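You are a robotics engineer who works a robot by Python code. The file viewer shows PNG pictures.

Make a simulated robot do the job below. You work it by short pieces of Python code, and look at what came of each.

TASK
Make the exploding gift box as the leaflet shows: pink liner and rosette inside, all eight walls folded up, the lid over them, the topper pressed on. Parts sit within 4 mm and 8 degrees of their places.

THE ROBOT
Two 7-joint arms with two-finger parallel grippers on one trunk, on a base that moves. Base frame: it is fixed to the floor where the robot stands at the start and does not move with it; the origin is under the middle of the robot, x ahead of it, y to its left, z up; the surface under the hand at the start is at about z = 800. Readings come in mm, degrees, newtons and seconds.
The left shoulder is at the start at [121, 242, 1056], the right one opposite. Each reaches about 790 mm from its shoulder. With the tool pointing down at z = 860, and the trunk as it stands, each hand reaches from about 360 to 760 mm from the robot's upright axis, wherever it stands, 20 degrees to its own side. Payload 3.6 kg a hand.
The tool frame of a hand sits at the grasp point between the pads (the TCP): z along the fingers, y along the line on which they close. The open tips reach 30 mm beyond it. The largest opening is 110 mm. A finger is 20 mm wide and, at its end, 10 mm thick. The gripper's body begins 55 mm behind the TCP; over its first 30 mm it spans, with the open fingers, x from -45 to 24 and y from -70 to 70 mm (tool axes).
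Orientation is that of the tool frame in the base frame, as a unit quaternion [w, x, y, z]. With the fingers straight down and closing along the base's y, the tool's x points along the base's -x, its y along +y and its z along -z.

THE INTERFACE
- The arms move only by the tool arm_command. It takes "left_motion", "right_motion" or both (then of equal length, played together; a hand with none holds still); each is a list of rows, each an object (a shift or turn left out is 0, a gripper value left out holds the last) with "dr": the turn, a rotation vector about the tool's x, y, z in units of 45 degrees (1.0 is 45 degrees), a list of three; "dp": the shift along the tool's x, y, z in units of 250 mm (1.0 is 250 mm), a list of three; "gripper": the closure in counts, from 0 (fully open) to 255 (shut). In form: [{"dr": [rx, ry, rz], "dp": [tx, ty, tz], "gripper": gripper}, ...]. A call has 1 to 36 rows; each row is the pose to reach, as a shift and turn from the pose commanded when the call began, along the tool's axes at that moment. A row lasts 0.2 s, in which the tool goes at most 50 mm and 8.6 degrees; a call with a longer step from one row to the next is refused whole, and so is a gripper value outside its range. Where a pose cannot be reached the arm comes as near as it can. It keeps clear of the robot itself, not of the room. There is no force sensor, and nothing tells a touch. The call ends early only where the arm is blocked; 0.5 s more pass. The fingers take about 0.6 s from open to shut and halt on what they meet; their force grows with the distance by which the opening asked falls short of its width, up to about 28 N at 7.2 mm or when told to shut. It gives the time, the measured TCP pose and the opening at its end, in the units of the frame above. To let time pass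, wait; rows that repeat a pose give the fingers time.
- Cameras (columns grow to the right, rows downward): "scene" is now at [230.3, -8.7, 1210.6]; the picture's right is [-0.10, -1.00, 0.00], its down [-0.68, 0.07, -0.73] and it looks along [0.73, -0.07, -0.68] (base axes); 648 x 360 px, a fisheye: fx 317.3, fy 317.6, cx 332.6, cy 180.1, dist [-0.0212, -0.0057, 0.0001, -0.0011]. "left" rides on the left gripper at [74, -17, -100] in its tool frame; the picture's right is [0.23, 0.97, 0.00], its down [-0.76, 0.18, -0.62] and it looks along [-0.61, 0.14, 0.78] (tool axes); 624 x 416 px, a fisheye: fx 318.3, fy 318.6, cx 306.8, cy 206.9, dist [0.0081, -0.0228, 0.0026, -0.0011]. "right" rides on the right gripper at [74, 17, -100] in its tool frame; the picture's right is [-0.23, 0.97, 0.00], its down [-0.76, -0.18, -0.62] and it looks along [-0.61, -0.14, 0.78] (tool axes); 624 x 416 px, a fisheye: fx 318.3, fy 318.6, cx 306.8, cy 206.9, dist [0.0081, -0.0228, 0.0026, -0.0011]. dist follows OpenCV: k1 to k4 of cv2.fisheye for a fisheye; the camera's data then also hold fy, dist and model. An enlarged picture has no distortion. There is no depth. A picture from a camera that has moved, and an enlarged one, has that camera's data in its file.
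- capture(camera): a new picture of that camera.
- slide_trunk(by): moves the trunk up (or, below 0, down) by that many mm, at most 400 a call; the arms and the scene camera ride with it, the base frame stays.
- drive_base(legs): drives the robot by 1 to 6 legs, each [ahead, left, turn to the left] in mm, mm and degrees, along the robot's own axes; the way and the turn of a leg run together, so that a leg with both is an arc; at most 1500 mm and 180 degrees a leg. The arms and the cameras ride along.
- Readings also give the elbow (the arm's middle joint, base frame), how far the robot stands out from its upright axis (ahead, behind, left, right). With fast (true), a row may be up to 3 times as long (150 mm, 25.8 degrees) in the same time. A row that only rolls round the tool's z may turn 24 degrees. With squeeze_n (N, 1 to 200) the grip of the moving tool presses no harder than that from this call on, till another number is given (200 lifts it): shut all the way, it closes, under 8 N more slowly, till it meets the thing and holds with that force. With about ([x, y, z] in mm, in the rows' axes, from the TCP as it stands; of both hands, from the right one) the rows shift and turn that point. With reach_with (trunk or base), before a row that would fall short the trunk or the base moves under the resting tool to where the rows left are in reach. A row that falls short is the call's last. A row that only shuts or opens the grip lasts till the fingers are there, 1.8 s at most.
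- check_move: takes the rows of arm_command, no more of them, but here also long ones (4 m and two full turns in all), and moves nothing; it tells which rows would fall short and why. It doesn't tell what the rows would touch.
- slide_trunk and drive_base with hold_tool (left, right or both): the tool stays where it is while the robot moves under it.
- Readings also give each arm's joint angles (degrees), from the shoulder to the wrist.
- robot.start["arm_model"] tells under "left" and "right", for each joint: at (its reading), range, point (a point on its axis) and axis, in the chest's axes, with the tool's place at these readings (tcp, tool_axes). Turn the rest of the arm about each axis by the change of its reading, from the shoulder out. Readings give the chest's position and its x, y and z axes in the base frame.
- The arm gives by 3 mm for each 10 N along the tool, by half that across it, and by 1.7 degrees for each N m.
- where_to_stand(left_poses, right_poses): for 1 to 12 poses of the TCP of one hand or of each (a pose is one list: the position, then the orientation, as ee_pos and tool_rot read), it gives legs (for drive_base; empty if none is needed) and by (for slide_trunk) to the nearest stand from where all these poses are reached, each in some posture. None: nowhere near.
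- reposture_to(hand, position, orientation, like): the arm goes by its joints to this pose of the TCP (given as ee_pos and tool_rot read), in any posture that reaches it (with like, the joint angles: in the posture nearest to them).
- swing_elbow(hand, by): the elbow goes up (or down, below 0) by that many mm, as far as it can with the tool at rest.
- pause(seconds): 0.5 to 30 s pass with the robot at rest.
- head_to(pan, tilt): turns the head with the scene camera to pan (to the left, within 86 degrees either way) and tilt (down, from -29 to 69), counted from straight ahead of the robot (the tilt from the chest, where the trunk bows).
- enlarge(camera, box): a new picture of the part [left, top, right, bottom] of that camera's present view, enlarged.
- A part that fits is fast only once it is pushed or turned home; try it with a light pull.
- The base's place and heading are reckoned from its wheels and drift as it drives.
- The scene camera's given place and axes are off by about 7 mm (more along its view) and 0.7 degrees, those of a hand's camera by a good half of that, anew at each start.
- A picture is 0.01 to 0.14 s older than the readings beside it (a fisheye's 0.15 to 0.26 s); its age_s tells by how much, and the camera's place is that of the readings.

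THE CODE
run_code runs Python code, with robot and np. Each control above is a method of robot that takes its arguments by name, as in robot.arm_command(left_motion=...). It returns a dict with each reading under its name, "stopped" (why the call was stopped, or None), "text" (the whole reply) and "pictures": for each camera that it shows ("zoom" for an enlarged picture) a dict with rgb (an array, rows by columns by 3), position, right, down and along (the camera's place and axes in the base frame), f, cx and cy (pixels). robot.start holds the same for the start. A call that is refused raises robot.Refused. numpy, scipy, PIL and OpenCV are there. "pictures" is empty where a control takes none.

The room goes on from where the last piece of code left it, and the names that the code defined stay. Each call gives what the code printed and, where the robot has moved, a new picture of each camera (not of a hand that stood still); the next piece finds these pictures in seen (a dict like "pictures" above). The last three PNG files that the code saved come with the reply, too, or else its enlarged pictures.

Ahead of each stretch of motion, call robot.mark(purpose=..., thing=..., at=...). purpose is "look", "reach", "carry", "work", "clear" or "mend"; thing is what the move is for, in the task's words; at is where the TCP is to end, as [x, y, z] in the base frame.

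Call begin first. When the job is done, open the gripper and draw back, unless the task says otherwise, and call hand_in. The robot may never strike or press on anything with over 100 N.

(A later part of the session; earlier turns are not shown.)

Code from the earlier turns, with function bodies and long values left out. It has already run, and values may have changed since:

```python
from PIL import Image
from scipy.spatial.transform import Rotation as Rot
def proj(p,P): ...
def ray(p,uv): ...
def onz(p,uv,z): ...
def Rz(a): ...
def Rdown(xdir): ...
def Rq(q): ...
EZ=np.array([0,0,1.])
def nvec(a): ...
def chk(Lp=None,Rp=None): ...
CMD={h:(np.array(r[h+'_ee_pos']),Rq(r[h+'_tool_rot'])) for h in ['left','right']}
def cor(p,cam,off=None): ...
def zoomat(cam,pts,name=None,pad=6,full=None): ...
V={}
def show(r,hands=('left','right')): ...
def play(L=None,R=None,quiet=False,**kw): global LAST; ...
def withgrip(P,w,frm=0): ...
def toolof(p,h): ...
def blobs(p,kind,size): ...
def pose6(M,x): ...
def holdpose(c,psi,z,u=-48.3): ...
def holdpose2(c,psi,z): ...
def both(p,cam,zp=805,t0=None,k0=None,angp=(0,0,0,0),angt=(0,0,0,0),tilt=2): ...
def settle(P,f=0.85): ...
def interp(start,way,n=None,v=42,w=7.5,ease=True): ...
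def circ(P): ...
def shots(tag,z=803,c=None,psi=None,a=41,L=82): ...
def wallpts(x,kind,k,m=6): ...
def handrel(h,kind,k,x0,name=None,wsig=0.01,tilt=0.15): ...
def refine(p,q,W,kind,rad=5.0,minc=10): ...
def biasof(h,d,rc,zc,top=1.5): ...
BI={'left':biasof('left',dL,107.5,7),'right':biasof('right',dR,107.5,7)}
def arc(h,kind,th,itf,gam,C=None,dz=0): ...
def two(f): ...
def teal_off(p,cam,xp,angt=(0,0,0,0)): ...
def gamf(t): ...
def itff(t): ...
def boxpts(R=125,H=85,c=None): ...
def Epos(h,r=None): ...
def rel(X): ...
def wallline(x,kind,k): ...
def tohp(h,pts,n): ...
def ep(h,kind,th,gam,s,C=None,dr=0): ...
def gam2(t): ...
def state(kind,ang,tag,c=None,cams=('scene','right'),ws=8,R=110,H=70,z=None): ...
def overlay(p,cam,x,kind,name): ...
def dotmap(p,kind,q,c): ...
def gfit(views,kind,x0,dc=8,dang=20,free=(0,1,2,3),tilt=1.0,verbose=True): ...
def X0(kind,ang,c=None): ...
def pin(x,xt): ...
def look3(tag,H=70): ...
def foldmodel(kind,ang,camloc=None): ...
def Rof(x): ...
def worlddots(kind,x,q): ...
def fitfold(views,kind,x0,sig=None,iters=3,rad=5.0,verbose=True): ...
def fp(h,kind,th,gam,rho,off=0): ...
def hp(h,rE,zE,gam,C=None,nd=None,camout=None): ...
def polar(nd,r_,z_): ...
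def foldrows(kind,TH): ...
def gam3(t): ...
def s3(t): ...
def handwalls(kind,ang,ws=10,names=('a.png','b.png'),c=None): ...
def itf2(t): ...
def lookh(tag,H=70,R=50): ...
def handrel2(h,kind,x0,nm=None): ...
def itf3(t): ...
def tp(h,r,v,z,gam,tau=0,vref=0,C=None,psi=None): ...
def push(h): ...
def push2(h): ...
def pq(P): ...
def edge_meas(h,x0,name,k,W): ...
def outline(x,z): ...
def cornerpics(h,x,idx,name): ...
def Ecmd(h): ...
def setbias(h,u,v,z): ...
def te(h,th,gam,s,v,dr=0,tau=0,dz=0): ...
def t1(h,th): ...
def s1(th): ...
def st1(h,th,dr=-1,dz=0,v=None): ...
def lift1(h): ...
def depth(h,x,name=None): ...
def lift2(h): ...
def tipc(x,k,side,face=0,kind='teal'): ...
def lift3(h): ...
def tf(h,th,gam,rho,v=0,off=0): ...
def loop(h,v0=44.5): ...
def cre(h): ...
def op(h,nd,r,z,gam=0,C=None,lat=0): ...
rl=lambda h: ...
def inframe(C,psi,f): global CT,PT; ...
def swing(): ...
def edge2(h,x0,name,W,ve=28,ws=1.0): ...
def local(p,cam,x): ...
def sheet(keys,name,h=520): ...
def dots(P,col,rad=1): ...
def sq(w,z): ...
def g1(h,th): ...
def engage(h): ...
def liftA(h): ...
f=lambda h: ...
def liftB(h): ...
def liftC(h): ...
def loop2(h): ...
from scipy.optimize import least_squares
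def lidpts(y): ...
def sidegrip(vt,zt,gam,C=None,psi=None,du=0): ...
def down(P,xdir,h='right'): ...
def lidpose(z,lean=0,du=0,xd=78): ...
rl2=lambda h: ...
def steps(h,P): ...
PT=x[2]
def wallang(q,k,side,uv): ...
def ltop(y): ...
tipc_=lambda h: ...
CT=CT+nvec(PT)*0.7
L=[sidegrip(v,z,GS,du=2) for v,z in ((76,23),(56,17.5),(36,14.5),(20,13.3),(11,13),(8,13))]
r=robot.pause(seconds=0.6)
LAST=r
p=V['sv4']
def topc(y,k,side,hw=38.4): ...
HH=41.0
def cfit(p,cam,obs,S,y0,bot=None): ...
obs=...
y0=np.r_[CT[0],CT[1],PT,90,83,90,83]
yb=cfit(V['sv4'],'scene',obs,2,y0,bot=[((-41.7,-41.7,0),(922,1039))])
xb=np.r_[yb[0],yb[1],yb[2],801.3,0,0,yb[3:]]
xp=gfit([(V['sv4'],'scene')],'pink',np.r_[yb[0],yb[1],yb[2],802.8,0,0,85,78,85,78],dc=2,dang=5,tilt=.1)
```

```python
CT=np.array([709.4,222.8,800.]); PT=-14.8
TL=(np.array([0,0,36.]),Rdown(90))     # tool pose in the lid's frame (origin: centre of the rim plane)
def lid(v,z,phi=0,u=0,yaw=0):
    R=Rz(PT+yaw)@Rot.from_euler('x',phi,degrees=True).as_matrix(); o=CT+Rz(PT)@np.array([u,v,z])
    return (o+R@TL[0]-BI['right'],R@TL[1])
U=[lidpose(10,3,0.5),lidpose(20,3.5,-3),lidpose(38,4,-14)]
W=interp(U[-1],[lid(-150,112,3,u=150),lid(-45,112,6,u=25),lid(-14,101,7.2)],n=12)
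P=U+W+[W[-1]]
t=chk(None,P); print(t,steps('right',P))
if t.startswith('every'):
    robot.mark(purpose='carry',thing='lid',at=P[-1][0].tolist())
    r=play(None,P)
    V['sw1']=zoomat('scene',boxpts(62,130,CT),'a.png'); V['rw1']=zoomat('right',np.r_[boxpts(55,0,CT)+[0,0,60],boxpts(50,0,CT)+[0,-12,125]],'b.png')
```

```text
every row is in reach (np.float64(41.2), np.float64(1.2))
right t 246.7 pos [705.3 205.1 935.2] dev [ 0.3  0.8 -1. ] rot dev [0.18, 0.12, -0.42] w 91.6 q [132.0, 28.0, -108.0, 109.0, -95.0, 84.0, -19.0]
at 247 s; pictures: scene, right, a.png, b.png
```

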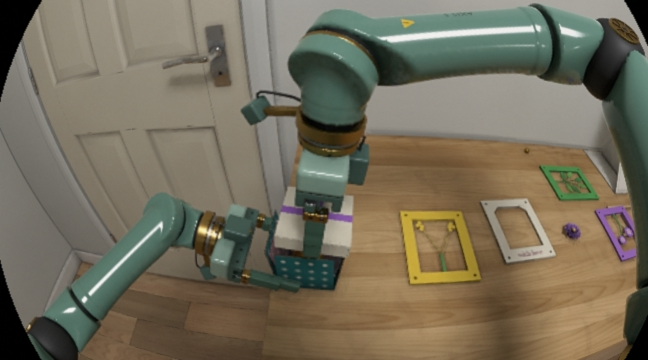

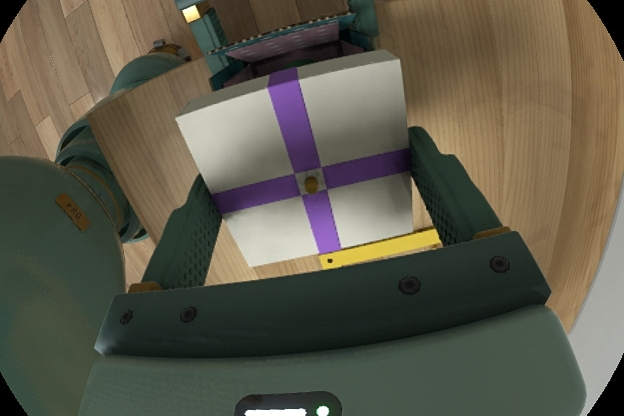

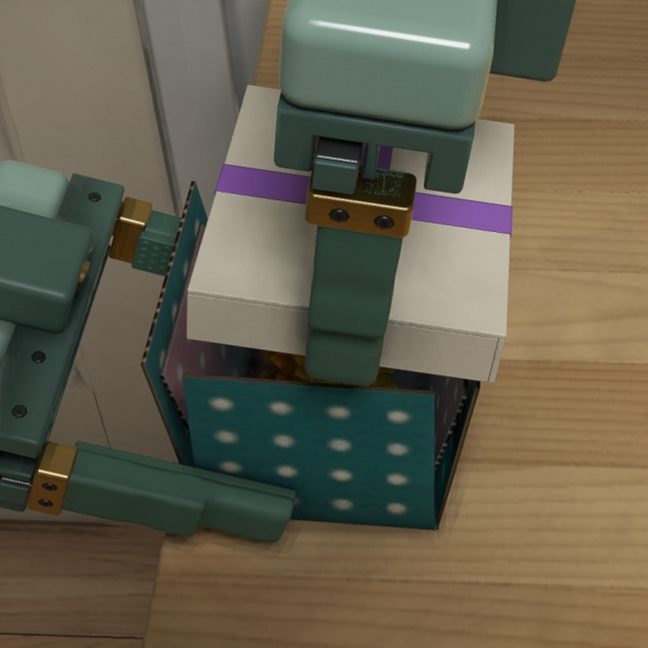

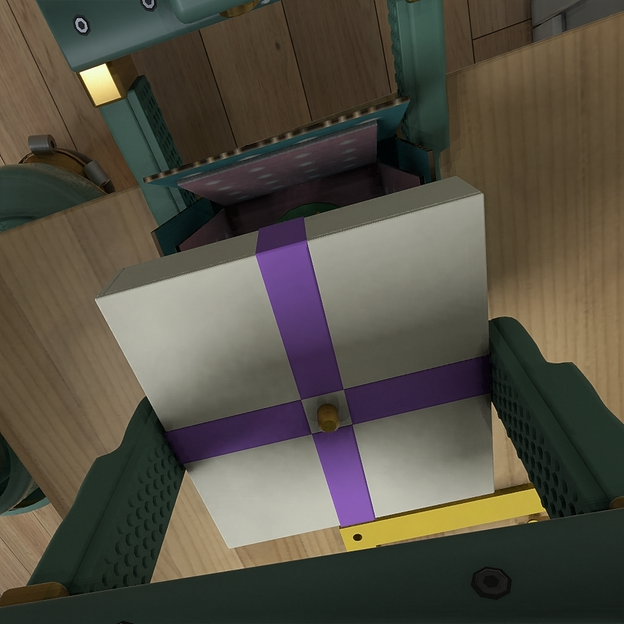

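```python
def lidc(y,su,sv,z): return Rot.from_euler('zyx',[0,0,0]).as_matrix()@(Rz(y[5])@Rot.from_euler('yx',[y[4],y[3]],degrees=True).as_matrix()@np.array([su*45.45,sv*45.45,z])+y[:3])
def boxc(ang,k,side):
    t=np.radians(ang[k]); return nvec(90*k)*(41+82.4*np.cos(t))+nvec(90*k+90)*side*38.4+EZ*(0.75+82.4*np.sin(t))
def joint(views,y0,ang0,angsig=(.3,.3,.3,.3),show_=True):
    """views: (p,cam,lid obs,box obs); each camera may shift and turn a little"""
    xb=np.r_[CT[0],CT[1],PT,801.3]
    qs=[local(p,cam,xb) for p,cam,_,_ in views]
    def cam(j,z):
        d=z[10+6*j:16+6*j]; q=dict(qs[j]); Q=Rot.from_rotvec(np.radians(d[3:])).as_matrix()
        o=np.array([0,0,83.]); q['position']=o+Q@(q['position']-o)+d[:3]
        for k in ('right','down','along'): q[k]=Q@q[k]
        return q
    def f(z):
        R=[]
        for j,(p,c,lo,bo) in enumerate(views):
            q=cam(j,z)
            R+=[proj(q,lidc(z[:6],*a))[0]-uv for a,uv in lo]
            R+=[proj(q,boxc(z[6:10],*a) if len(a)==2 else np.array(a,float))[0]-uv for a,uv in bo]
        return np.concatenate([np.concatenate(R)/0.7,(z[6:10]-ang0)/np.array(angsig)]+[z[10+6*j:16+6*j]/np.array([2,2,2,.4,.4,.4]) for j in range(len(views))])
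    s=least_squares(f,np.r_[y0,ang0,np.zeros(6*len(views))]); n=sum(len(v[2])+len(v[3]) for v in views)*2
    if show_: print('lid u,v,z,roll,pitch,yaw',s.x[:6].round(2),'walls',s.x[6:10].round(1),'\n cams',s.x[10:].round(1),'\n res',(s.fun[:n]*.7).round(1))
    return s.x,[cam(j,s.x) for j in range(len(views))]
H=20.9
vS=(V['sw1'],'scene',[((1,1,H),(247,85.5)),((1,-1,H),(514,123.5)),((-1,-1,H),(507,334.5)),((-1,1,H),(188,291.5)),((-1,1,0),(188,336)),((-1,-1,0),(495,381.5))],
    [((2,-1),(184.5,376.5)),((2,1),(434,392)),((1,-1),(193,181)),((1,1),(143,362)),((-41.7,-41.7,0),(437,530))])
vR=(V['rw1'],'right',[((1,1,H),(483.5,193.5)),((1,-1,H),(494.5,492.5)),((-1,-1,H),(230,548)),((-1,1,H),(96,298.5)),((1,1,0),(454,176.5)),((-1,1,0),(126,268))],
    [((1,-1),(409.5,98.5)),((1,1),(144,180)),((2,-1),(151.5,232)),((0,1),(428,153))])
ang0=np.array([90.2,82.3,89.6,82.4]); y0=[0,-14,101,7.2,0,0]
for vv in ([vS],[vR],[vS,vR]): z,qs=joint(vv,y0,ang0)
p=V['rw1']; Image.fromarray(np.clip(p['rgb'][70:320,80:500]*1.8,0,255).astype(np.uint8)).resize((1260,750),Image.LANCZOS).save('b.png')
```

```text
lid u,v,z,roll,pitch,yaw [ -0.9 -11.6 100.5   5.8   3.1  -0.7] walls [90.2 82.2 89.1 82.4] 
 cams [-1.2  2.4  0.  -1.1 -0.2 -0.6] 
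 res [ 0.3 -0.3 -0.1  0.1 -0.3  0.7  0.3 -1.1 -0.3  1.5  0.2 -1.  -0.6 -1.4 -0.4  0.6  0.4  0.3 -0.2  0.9  0.9 -0.4]
lid u,v,z,roll,pitch,yaw [ -0.9 -12.7  97.8   6.    2.5  -0.5] walls [89.9 82.4 89.4 82.4] 
 cams [-1.4  2.6 -3.8 -0.1 -0.  -0.4] 
 res [-1.8 -0.5  0.4  0.2  0.1 -0.8  2.4 -1.4  2.7  0.8 -3.8  1.8  0.1  0.2 -0.  -0.4  0.2  0.  -0.4 -0. ]
lid u,v,z,roll,pitch,yaw [ -0.8 -12.  100.    5.7   2.9  -0.8] walls [89.7 82.3 89.  82.4] 
 cams [-1.2  2.1 -0.1 -0.9 -0.3 -0.6 -1.3  2.8 -1.8 -0.8  0.2 -0.5] 
 res [ 1.   0.3  0.5 -0.1 -0.3  0.5  0.4 -0.6  0.2  1.9  0.6 -1.2 -1.5 -1.4 -1.2  0.2  0.1  0.3 -0.7  0.6  0.9 -0.5 -0.9 -0.6  0.2 -0.2 -0.1 -1.1  1.7
 -1.3  3.2  0.3 -4.6  1.4 -1.   0.4  1.4 -0.3  0.3  0.9 -0.4  0.4]
at 247 s; pictures: b.png
```

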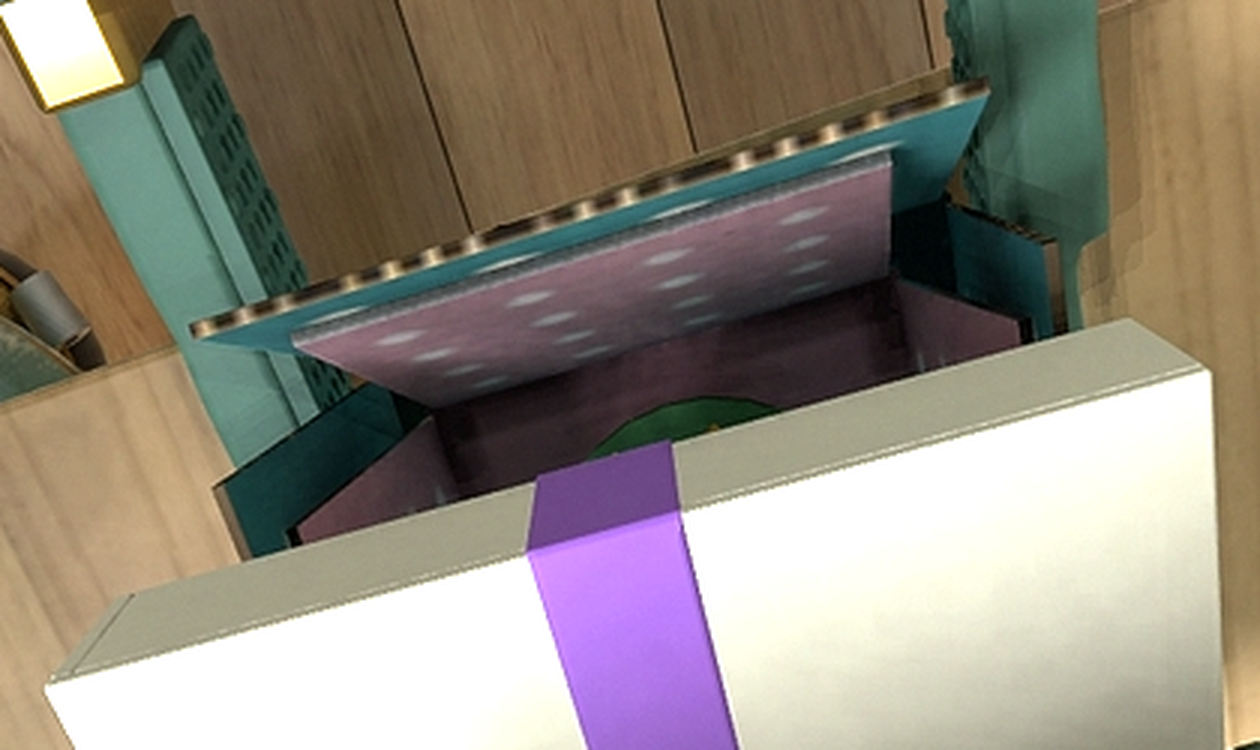

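```python
vR=(V['rw1'],'right',[((1,1,H),(483.5,193.5)),((1,-1,H),(494.5,492.5)),((-1,-1,H),(230,548)),((-1,1,H),(96,298.5)),((1,1,0),(456,176)),((-1,1,0),(117.3,268.7))],
    [((1,-1),(409.5,98.3)),((1,1),(143.5,179.7)),((2,-1),(152.7,232)),((0,1),(430,151))])
for vv in ([vR],[vS,vR]): z,qs=joint(vv,y0,ang0)
print('left tip',(Rz(-PT)@(np.array(LAST['left_ee_pos'])+Rq(LAST['left_tool_rot'])[:,2]*30-CT)).round(1),LAST['left_width'])
def recal(z,nv):
    global CT,PT,TL
    d=z[10:].reshape(nv,6).mean(0)
    CT=CT-Rz(PT)@np.r_[d[:2],0]; PT=PT-d[5]
    R=Rz(PT+z[5])@Rot.from_euler('yx',[z[4],z[3]],degrees=True).as_matrix(); o=CT+Rz(PT)@z[:3]
    TL=(R.T@(CMD['right'][0]+BI['right']-o),R.T@CMD['right'][1]); print('box',CT.round(1),round(PT,2),'TL',TL[0].round(1))
def lid(u,v,z,roll=0,pitch=0,yaw=0):
    R=Rz(PT+yaw)@Rot.from_euler('yx',[pitch,roll],degrees=True).as_matrix(); o=CT+Rz(PT)@np.array([u,v,z])
    return (o+R@TL[0]-BI['right'],R@TL[1])
recal(z,2)
P=[lid(*a) for a in ((1.5,-13,99,7,5.5),(3.5,-14,95.5,8,8),(3.8,-14.3,90.5,8,9),(3.8,-13.5,87.8,8,9),(3.8,-9,87.5,8,9),(3.8,-3,87.5,8,9),(3.8,1.5,87.8,8,9),(3.8,3,90,7,9),(3.8,4.5,94,4.5,9),(3.8,8.5,96.5,0,9),(3.8,13,95,-4.5,9),(3.8,14.5,91,-7,9),(3.8,14.3,88,-8,9),(3.8,14,87.5,-8,9))]
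t=chk(None,P); print(t,steps('right',P))
```

```text
lid u,v,z,roll,pitch,yaw [ -1.3 -12.3  98.5   6.8   3.1  -0.8] walls [89.5 82.5 89.6 82.4] 
 cams [-1.5  2.4 -3.9 -0.1 -0.1 -0.6] 
 res [-0.1 -0.6 -0.4 -0.7 -1.   0.  -0.8  0.   0.9  0.1  1.2  1.1  0.3 -0.3  0.3 -0.  -0.1 -0.3 -0.5  0.5]
lid u,v,z,roll,pitch,yaw [ -1.2 -11.9 100.7   5.9   3.1  -0.8] walls [89.4 82.4 89.2 82.4] 
 cams [-1.2  2.2 -0.  -1.  -0.2 -0.7 -1.4  2.6 -2.1 -1.   0.  -0.5] 
 res [ 0.4 -0.2  0.2  0.3 -0.   0.8  0.2 -1.2 -0.4  1.6  0.4 -0.8 -1.  -1.6 -0.8 -0.   0.3  0.5 -0.   1.1  0.9 -0.6 -0.  -0.8 -0.2 -0.5 -0.9  0.1 -1.
 -0.   1.1 -0.1  1.1  1.1 -0.4 -0.1  1.4 -0.5 -0.7  0.  -0.5  1. ]
left tip [ 0.1  9.4 12.3] 85.4
box [710.  220.2 800. ] -14.2 TL [-2.2 -0.6 36.3]
every row is in reach (np.float64(7.5), np.float64(4.5))
at 247 s; pictures: scene
```

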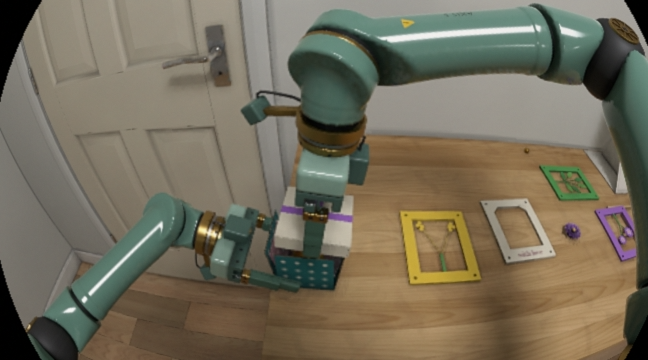

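```python
TL=(TL[0]+[0,0,0.7],TL[1])
S1=((1.5,-13,99,7,5.5),(3.5,-14,95.5,8,8),(3.8,-14.3,90.5,8,9),(3.8,-13.5,87.8,8,9),(3.8,-9,87.5,8,9),(3.8,-3,87.5,8,9),(3.8,1.5,87.8,8,9),(3.8,3,90,7,9),(3.8,4.5,94,4.5,9),(3.8,8.5,96.5,0,9),(3.8,13,95,-4.5,9),(3.8,14.8,91,-7,9),(3.8,14.6,88,-8,9),(3.8,14.3,87.5,-8,9),(3.8,14.3,87.5,-8,9))
P=[lid(*a) for a in S1]
robot.mark(purpose='carry',thing='lid',at=lid(0,0,64)[0].tolist())
r=play(None,P)
def lkl(tag):
    V['s'+tag]=zoomat('scene',boxpts(60,115,CT),'a.png'); V['r'+tag]=zoomat('right',np.r_[boxpts(55,0,CT)+[0,0,50],boxpts(52,0,CT)+[0,0,110]],'b.png')
lkl('w2')
```

```text
right t 249.8 pos [722.1 237.1 922.8] dev [-0.   1.  -0.8] rot dev [0.13, 0.06, -0.19] w 91.6 q [130.0, 12.0, -112.0, 88.0, -90.0, 98.0, -34.0]
at 250 s; pictures: scene, right, a.png, b.png
```

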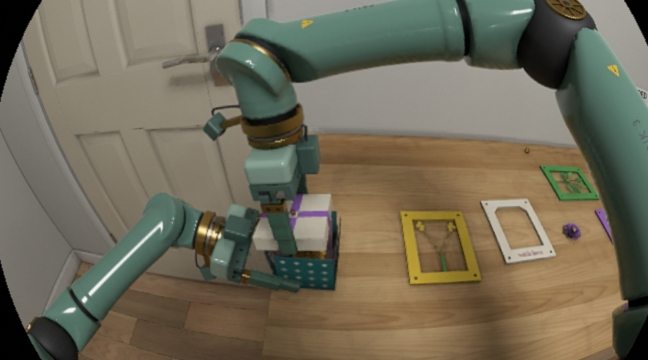

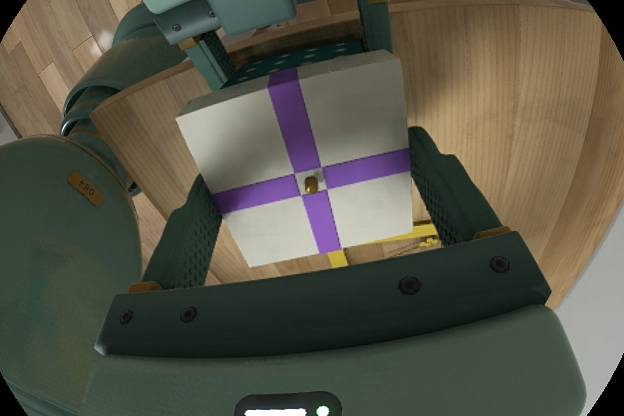

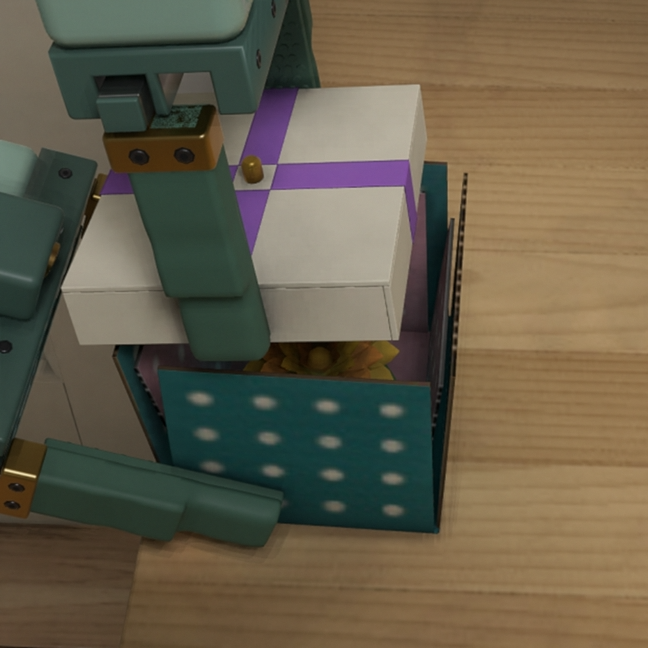

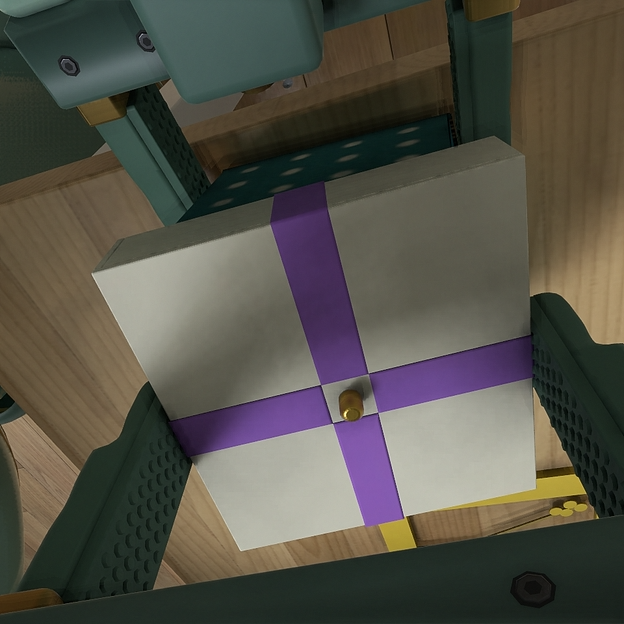

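```python
vS=(V['sw2'],'scene',[((1,-1,H),(419,85)),((-1,-1,H),(394,283.5)),((-1,1,H),(61.5,290)),((-1,1,0),(78.5,344)),((-1,-1,0),(400,340)),((1,-1,0),(427,134))],
    [((2,-1),(160,369)),((2,1),(430.5,383)),((1,1),(114,349)),((0,-1),(447,163)),((3,1),(465.5,173)),((-41.7,-41.7,0),(438,533))])
z,qs=joint([vS],[3.8,14.3,87.5,-8,9,0],np.array([90,82.4,89.4,87.6]),angsig=(1,1,1,2))
x=fitfold([(V['sw2'],'scene')],'teal',np.r_[CT[0],CT[1],PT,801.3,0,0,90,82,89.5,87],sig=[3,3,2,.5,.1,1,.01,.01,1,.01],rad=4.5,iters=4); print((Rz(-PT)@(x[[0,1,3]]-CT)).round(1))
print('left tip',(Rz(-PT)@(np.array(LAST['left_ee_pos'])+Rq(LAST['left_tool_rot'])[:,2]*30-CT)).round(1),LAST['left_width'])
```

```text
lid u,v,z,roll,pitch,yaw [ 1.  14.5 91.7 -6.4  7.3  0.3] walls [89.4 81.7 88.  87.5] 
 cams [-1.2 -0.6  0.9 -0.4 -1.2 -0.1] 
 res [ 0.7 -1.6 -1.1  0.2 -0.  -0.6  0.5  0.3  1.1  0.2 -1.1  1.4 -0.1 -1.4 -0.3  1.2  0.1  1.3  0.1  0.1  0.1 -0.9  0.2 -0.4]
teal pose [708.38, 222.26, -14.16, 801.25, 0.0, 0.39] walls [90.0, 82.0, 90.0, 87.0] n [[0, 0, 14, 0]] med res 0.036 shift []
[-2.1  1.6  1.2]
left tip [-1.4 11.7 12.5] 85.4
at 250 s; pictures: none, as the robot has not moved
```

```python
def lidfit_w(p,cam,obs,y0,sig):
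    q=cor(p,cam)
    def f(y): return np.r_[np.concatenate([proj(q,lidc(y,*a))[0]-uv for a,uv in obs])/0.7,(y-y0)/sig]
    s=least_squares(f,np.array(y0,float)); return s.x,(s.fun[:-6]*.7).round(1)
# lid in the tool frame, from the hand picture (picture is fixed to the tool)
def inhand(p,obs):
    pt,Rt=toolof(p,'right'); y0=np.r_[pt-[0,0,36],0,0,PT]
    y,res=lidfit_w(p,'right',obs,y0,np.array([50,50,50,20,20,20.]))
    R=Rz(y[5])@Rot.from_euler('yx',[y[4],y[3]],degrees=True).as_matrix()
    print('lid origin in tool',(Rt.T@(y[:3]-pt)).round(1),'tilt',np.degrees(Rot.from_matrix(Rdown(90)@Rt.T@R).as_rotvec()).round(2),res)
    return Rt.T@(y[:3]-pt),Rt.T@R
ih1=inhand(V['rw1'],vR[2])
ih2=inhand(V['rw2'],[((1,1,H),(525,155)),((1,-1,H),(535.5,488.5)),((-1,-1,H),(241,550.5)),((-1,1,H),(92.5,273.5)),((1,1,0),(495,136)),((-1,1,0),(116,240))])
ih0=inhand(V['rlid2'],[((1,1,H),(501,204.5)),((1,-1,H),(511.5,485.5)),((-1,-1,H),(264,536.5)),((-1,1,H),(137.5,302.5)),((1,1,0),(477,189)),((-1,1,0),(157,275))])
pt=np.array(LAST['right_ee_pos']); Rt=Rq(LAST['right_tool_rot'])
o=pt+Rt@np.r_[ih2[0][:2],35.7]; Rl=Rz(-PT)@Rt@ih2[1]
print('by readings',(Rz(-PT)@(o-CT)).round(1),Rot.from_matrix(Rl).as_euler('yxz',degrees=True).round(1))
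e=Rot.from_matrix(Rt@ih2[1]).as_euler('yxz',degrees=True)
y,res=lidfit_w(V['sw2'],'scene',vS[2],np.r_[o,e[1],e[0],e[2]],np.array([9,9,.5,.5,.5,1])); print('scene, z fixed',(Rz(-PT)@(y[:3]-CT)).round(1),y[3:].round(1),res)
q=local(V['sw2'],'scene',np.r_[CT[0],CT[1],PT,801.5])
for nm,uv,zz in (('near L',(160,369),83.15),('near R',(430.5,383),83.15),('left near',(114,349),82.4),('far R',(447,163),83.15),('right far',(465.5,173),83.1),('bottom',(438,533),0)): print(nm,onz(q,uv,zz).round(1))
q=local(V['sw1'],'scene',np.r_[CT[0],CT[1],PT,801.5])
for nm,uv,zz in (('near L',(184.5,376.5),83.15),('near R',(434,392),83.15),('left near',(143,362),82.4),('left far',(193,181),82.4),('bottom',(437,530),0)): print('before',nm,onz(q,uv,zz).round(1))
```

```text
lid origin in tool [-0.  -0.2 35.4] tilt [-0.5  3.1  0.2] [-0.1 -0.6 -0.4 -0.7 -1.   0.  -0.8 -0.   0.9  0.1  1.2  1.1]
lid origin in tool [ 0.  -0.2 35.2] tilt [-0.2  3.3  0.1] [ 0.1  0.4  0.4 -0.9 -0.3  0.2 -1.1 -0.5  0.2  0.2  1.   0.6]
lid origin in tool [-0.  -0.2 35.2] tilt [-0.4  2.8  0.2] [ 0.4 -0.1 -0.2 -0.6 -1.6  0.1 -0.8  0.4 -0.1 -0.7  1.9  0.8]
by readings [ 3.6 15.3 87.5] [ 9.3 -6.8  0. ]
scene, z fixed [ 3.5 15.3 89.1] [ -6.1   8.5 -13.7] [ 0.3 -0.9 -2.1  0.2  1.  -0.4  1.6  0.2  0.3 -0.1 -1.3  1.9]
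near L [-43.2  38.8  83.1]
near R [-42.6 -38.   83.1]
left near [-36.9  53.6  82.4]
far R [ 41.1 -37.8  83.1]
right far [ 37.2 -44.   83.1]
bottom [-42.6 -40.5   0. ]
before near L [-42.5  38.3  83.1]
before near R [-42.7 -38.5  83.1]
before left near [-37.6  52.4  82.4]
before left far [39.  52.6 82.4]
before bottom [-42.7 -39.8   0. ]
at 250 s; pictures: none, as the robot has not moved
```

```python
def lid2(u,v,z,roll=0,pitch=0): return lid(u-0.7,v-0.6,z-0.5,roll-1.2,pitch)
S2=((1.5,14.5,88,-7,9),(-2,13.5,87.5,-7.5,8.5),(-3.5,13,86,-8,6),(-3.5,12.5,83.5,-8.5,3),(-3,11.5,81.7,-8.5,0),(-1,7,81.5,-8.5,0),(0,1,81.5,-8.5,0),(0,-4,81.5,-8.5,0),(0,-6,81.5,-8.5,0),(0,-6.3,81.5,-8.5,0))
P=[lid2(*a) for a in S2]
t=chk(None,P); print(t,steps('right',P))
if t.startswith('every'):
    r=play(None,P); lkl('w3')
```

```text
every row is in reach (np.float64(6.1), np.float64(3.0))
right t 252.1 pos [706.4 220.  917.5] dev [-0.8  0.9  0.5] rot dev [0.19, -0.03, -0.22] w 91.6 q [134.0, 14.0, -114.0, 100.0, -96.0, 94.0, -23.0]
at 252 s; pictures: scene, right, a.png, b.png
```

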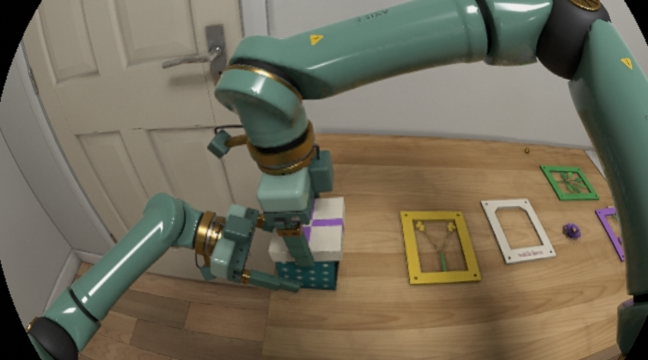

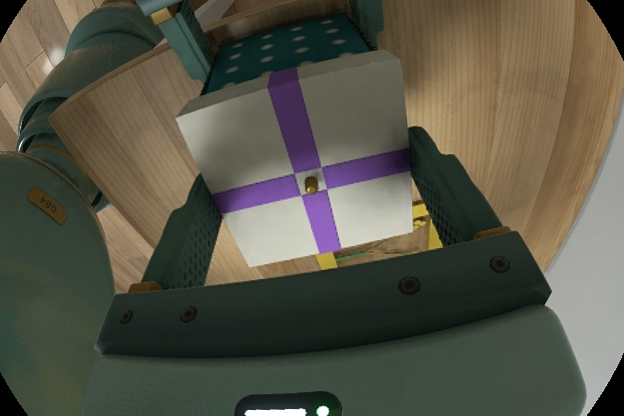

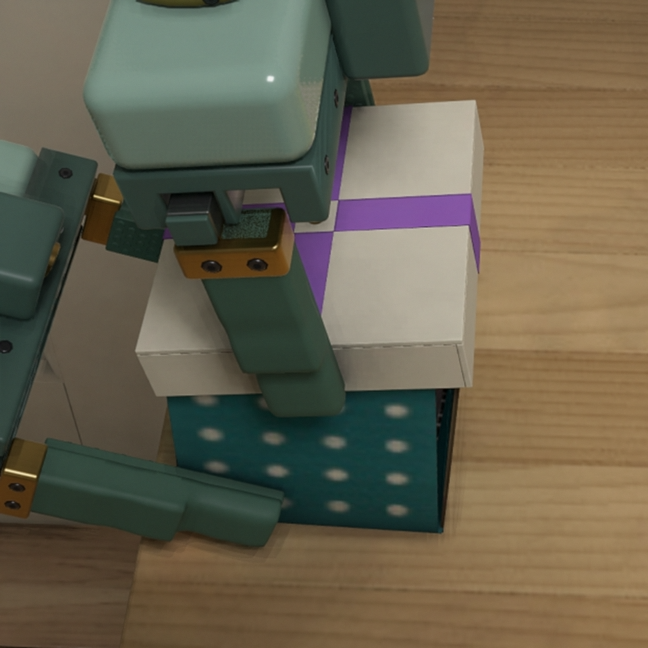

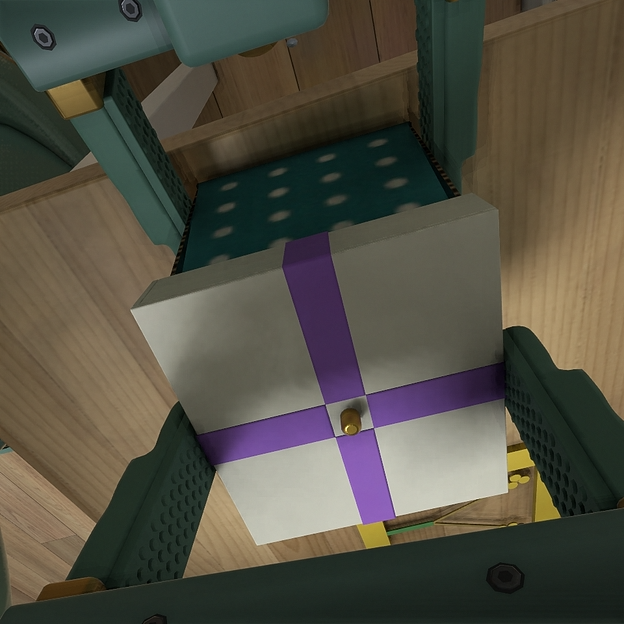

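```python
p=zoomat('scene',np.array([CT+Rz(PT)@np.array([-42,b,c]) for b in (-60,-20) for c in (-2,110)])); V['sw3b']=p
Image.fromarray(np.clip(p['rgb']*1.4,0,255).astype(np.uint8)).resize((972,972),Image.LANCZOS).save('a.png')
q=local(V['sw3'],'scene',np.r_[CT[0],CT[1],PT,801.5])
def onu(q,uv,u):
    d=ray(q,uv); o=np.array(q['position']); return o+d*(u-o[0])/d[0]
for nm,uv,u in (('B1 edge',(459.5,391),-39.7),('B1 foot',(444,531),-41.6),('lid corner',(472.5,385.5),-46.5),('lid left',(157,395.5),-46.5),('near wall R',(436,391),-43),('near wall L',(167.5,397),-43)): print(nm,onu(q,uv,u).round(1))
```

```text
B1 edge [-39.7 -46.1  75.7]
B1 foot [-41.6 -42.4  -0.5]
lid corner [-46.5 -49.8  88.9]
lid left [-46.5  40.1  74.7]
near wall R [-43.  -39.5  79.9]
near wall L [-43.   38.5  68.8]
at 252 s; pictures: a.png
```

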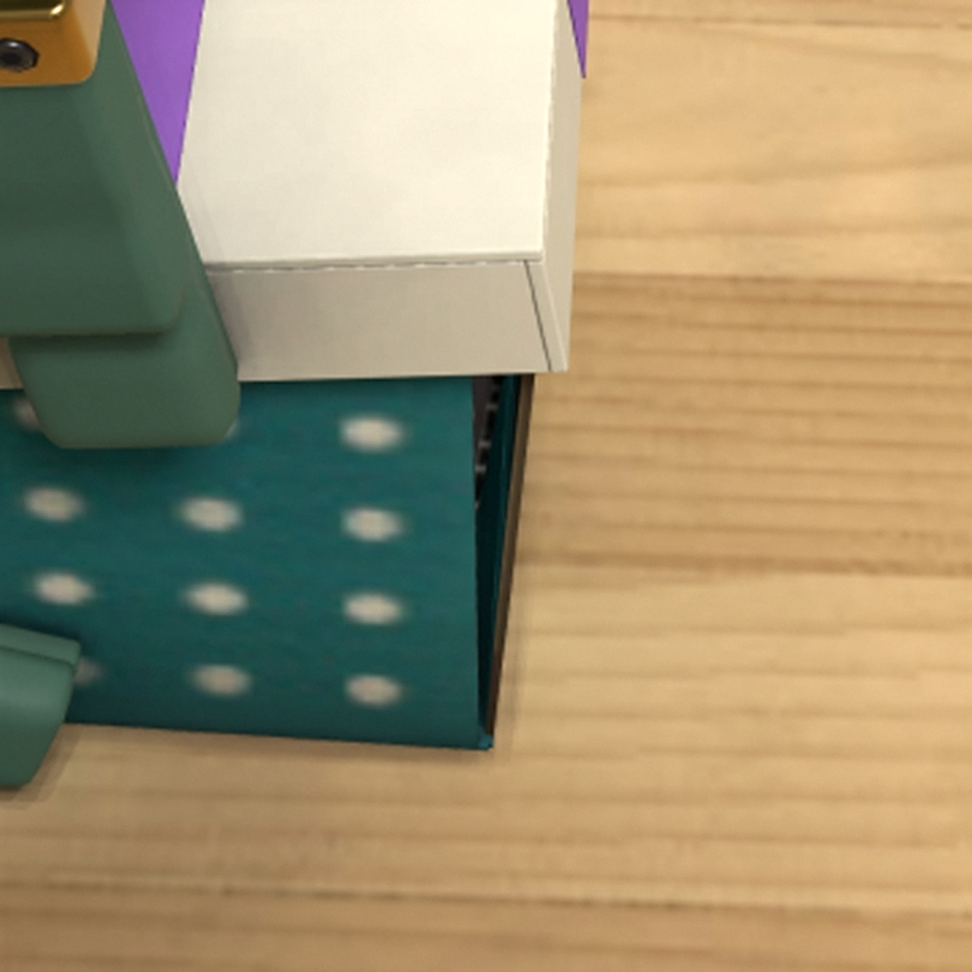

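```python
S3=((0,-8,81.3,-8),(0,-8.7,80,-6),(0,-8.5,78.5,-3.5),(0,-7.5,77,-1),(0,-5,76.3,0),(0,-3,76,0),(0,-2.5,76,0))
P=[lid2(*a) for a in S3]
r=play(None,P); lkl('w4')
```

```text
right t 253.8 pos [705.7 219.2 913. ] dev [-1.1  1.7  1. ] rot dev [-0.2, 0.06, -0.11] w 91.6 q [131.0, 20.0, -112.0, 105.0, -98.0, 87.0, -18.0]
at 254 s; pictures: scene, right, a.png, b.png
```

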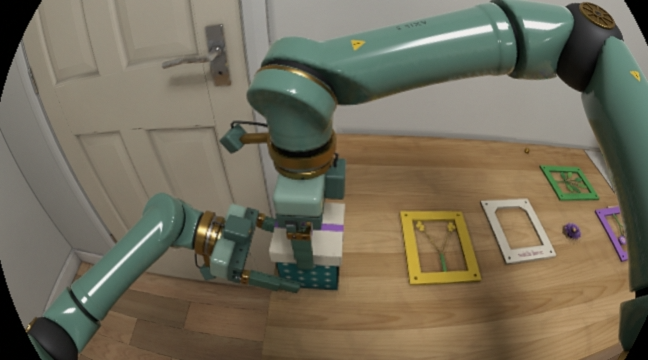

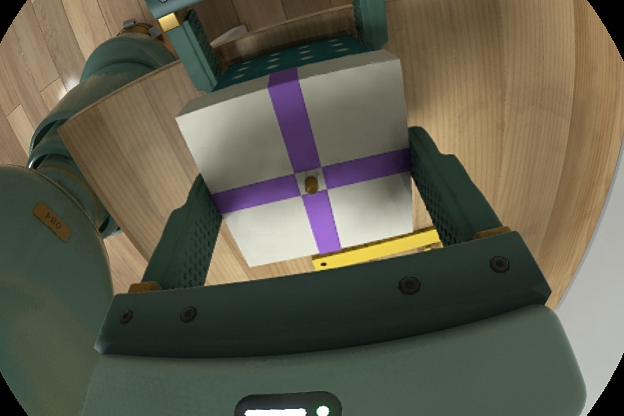

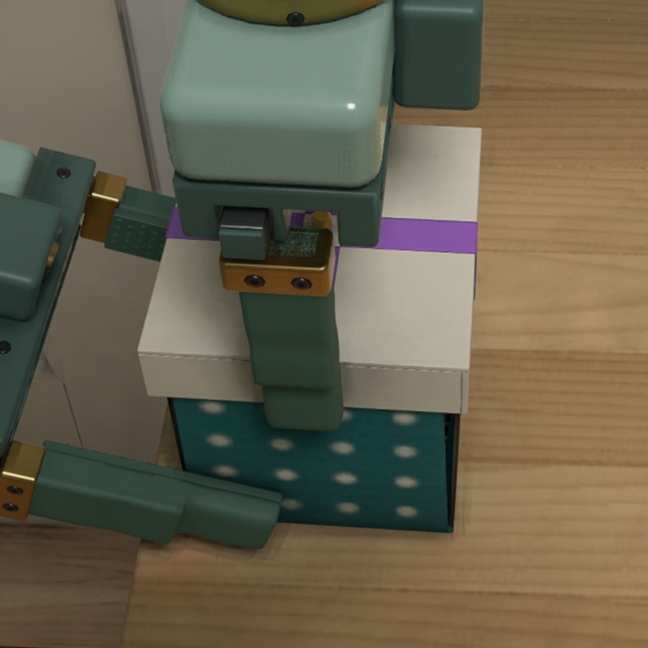

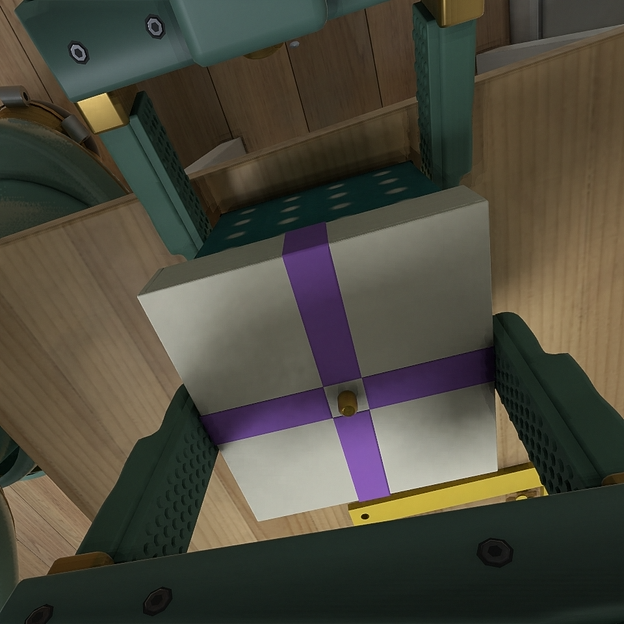

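```python
p=zoomat('scene',np.array([CT+Rz(PT)@np.array([-42,b,c]) for b in (-52,50) for c in (-2,100)])); V['sw4b']=p
Image.fromarray(np.clip(p['rgb']*1.5,0,255).astype(np.uint8)).resize((1296,1296),Image.LANCZOS).save('a.png')
x=fitfold([(p,'scene')],'teal',np.r_[CT[0]-2,CT[1]-3,PT,801.3,0,0,90,90,90,88],sig=[3,3,2,.5,.1,1,.01,.01,1,.01],rad=4.5,iters=4); print((Rz(-PT)@(x[[0,1,3]]-CT)).round(1))
q=local(V['sw4'],'scene',np.r_[CT[0],CT[1],PT,801.5])
for nm,uv,u in (('B1 edge',(459.5,414),-40.5),('B1 foot',(453,532),-42.6),('lid corner',(467.5,413),-47),('lid left',(147,395.5),-47),('near wall R',(445,413),-43.6),('near wall L',(176,398),-43.6)): print(nm,onu(q,uv,u).round(1))
pt=np.array(LAST['right_ee_pos']); Rt=Rq(LAST['right_tool_rot'])
o=pt+Rt@np.r_[ih2[0][:2],35.7]; Rl=Rz(-PT)@Rt@ih2[1]
print('lid by readings',(Rz(-PT)@(o-CT)).round(1),Rot.from_matrix(Rl).as_euler('yxz',degrees=True).round(1))
print('left tip',(Rz(-PT)@(np.array(LAST['left_ee_pos'])+Rq(LAST['left_tool_rot'])[:,2]*30-CT)).round(1),LAST['left_width'])
```

```text
teal pose [707.54, 218.02, -14.05, 801.38, -0.01, 0.09] walls [90.0, 90.0, 87.6, 88.0] n [[0, 1, 14, 0]] med res 0.038 shift []
[-1.9 -2.7  1.4]
B1 edge [-40.5 -46.3  65.3]
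B1 foot [-42.6 -45.3   1.2]
lid corner [-47.  -48.7  76.1]
lid left [-47.   42.8  75.3]
near wall R [-43.6 -42.2  70.2]
near wall L [-43.6  35.8  69.6]
lid by readings [-2.2 -2.1 77.3] [ 0.2 -0.3  0.3]
left tip [-1.4 11.9 12.3] 86.7
at 254 s; pictures: a.png
```

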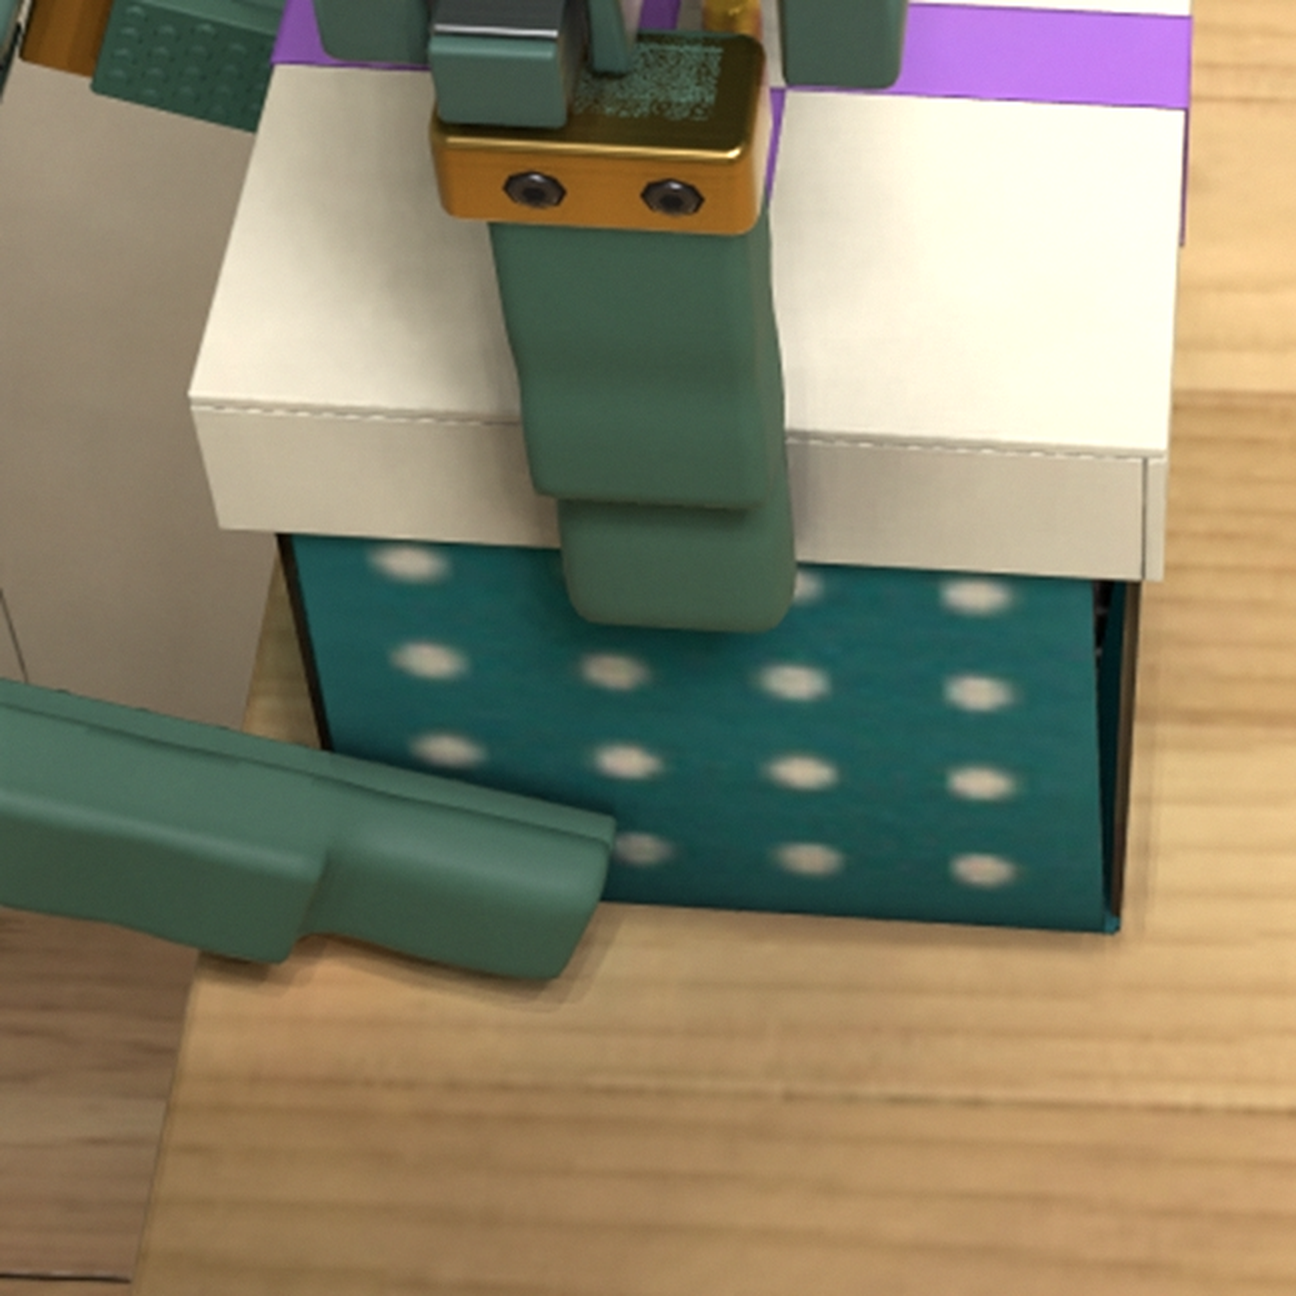

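```python
P=[lid2(0.2,-2.7,z) for z in (73,69,66,64,62.5,61.5,61.5)]
robot.mark(purpose='work',thing='lid',at=P[-1][0].tolist())
r=play(None,P); lkl('w5')
pt=np.array(LAST['right_ee_pos']); Rt=Rq(LAST['right_tool_rot'])
o=pt+Rt@np.r_[ih2[0][:2],35.7]; Rl=Rz(-PT)@Rt@ih2[1]
print('lid by readings',(Rz(-PT)@(o-CT)).round(1),Rot.from_matrix(Rl).as_euler('yxz',degrees=True).round(1))
```

```text
right t 255.3 pos [707.2 219.2 897.6] dev [0.2 1.9 0.1] rot dev [0.06, 0.11, -0.27] w 91.6 q [130.0, 20.0, -112.0, 106.0, -100.0, 86.0, -17.0]
lid by readings [-0.8 -1.6 61.9] [ 0.3 -0.1  0.1]
at 255 s; pictures: scene, right, a.png, b.png
```

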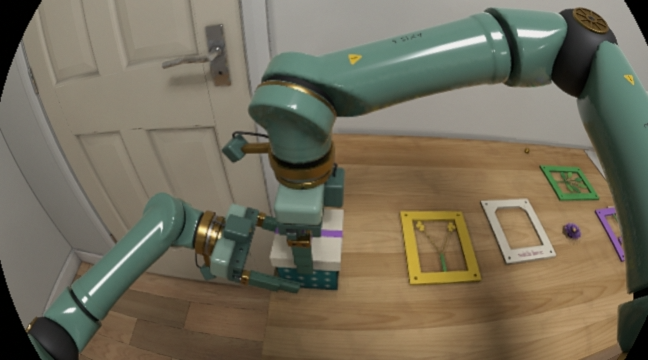

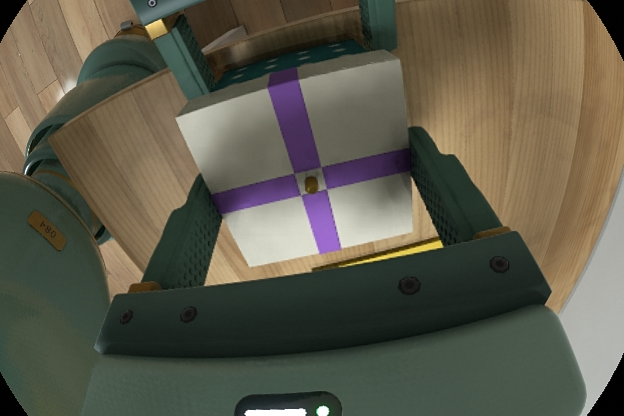

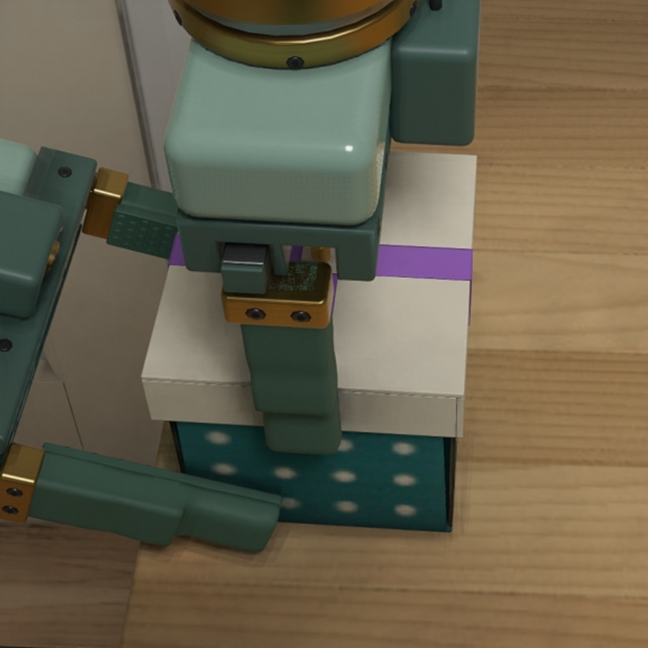

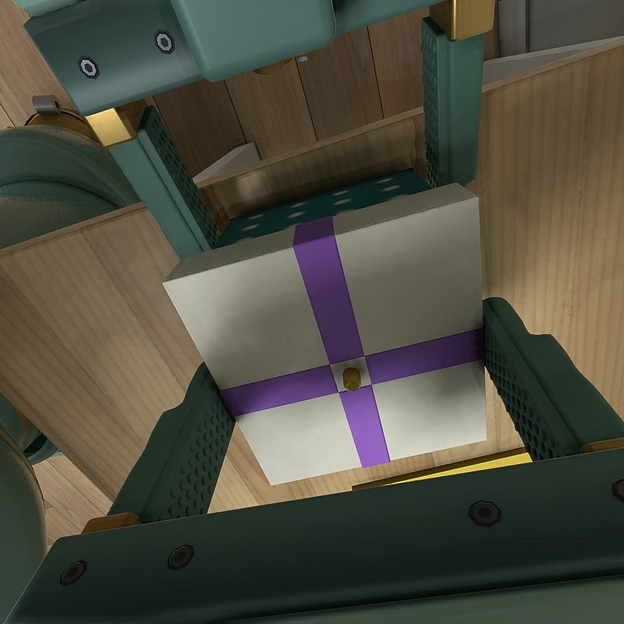

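```python
print(LAST['left_width'],(Rz(-PT)@(np.array(LAST['left_ee_pos'])+Rq(LAST['left_tool_rot'])[:,2]*30-CT)).round(1))
obs=[((1,-1,H),(477,155.5)),((-1,-1,H),(463.5,393.5)),((-1,1,H),(141.5,377)),((-1,1,0),(151,419)),((-1,-1,0),(462.5,436))]
y,res=lidfit_w(V['sw5'],'scene',obs,np.r_[o,0,0,PT],np.array([.7,9,9,.5,.5,1])); print('scene, u fixed',(Rz(-PT)@(y[:3]-CT)).round(1),y[3:].round(1),res)
ih3=inhand(V['rw5'],[((1,1,H),(478,196)),((1,-1,H),(487,440)),((-1,-1,H),(272,485)),((-1,1,H),(163.5,282.5)),((1,1,0),(458,183)),((-1,1,0),(180,258))])
```

```text
86.8 [-1.4 11.6 12.8]
scene, u fixed [-0.9 -2.1 62.5] [ -0.4   0.3 -14.1] [-0.5 -0.   0.1  0.6 -0.2 -0.1  0.4 -0.3  0.2 -0.2]
lid origin in tool [ 0.  -0.1 35.2] tilt [-0.3  3.   0.2] [ 0.8  0.4  0.1 -0.4 -0.6 -0.  -1.  -0.3 -0.7 -0.5  1.4  0.7]
at 255 s; pictures: none, as the robot has not moved
```

```python
P=[lid2(0.2,-3,z) for z in (60,58.5,58.5)]
r=play(None,P); lkl('w6')
pt=np.array(LAST['right_ee_pos']); Rt=Rq(LAST['right_tool_rot'])
o=pt+Rt@np.r_[ih2[0][:2],35.7]; Rl=Rz(-PT)@Rt@ih2[1]
print('lid by readings',(Rz(-PT)@(o-CT)).round(1),Rot.from_matrix(Rl).as_euler('yxz',degrees=True).round(1),LAST['left_width'])
```

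```text
right t 256.4 pos [706.9 219.5 897.4] dev [0.  2.5 2.9] rot dev [0.04, -0.05, -0.36] w 91.6 q [130.0, 20.0, -112.0, 106.0, -100.0, 86.0, -17.0]
lid by readings [-1.1 -1.3 61.7] [ 0.1 -0.1  0. ] 85.9
at 256 s; pictures: scene, a.png, b.png
```

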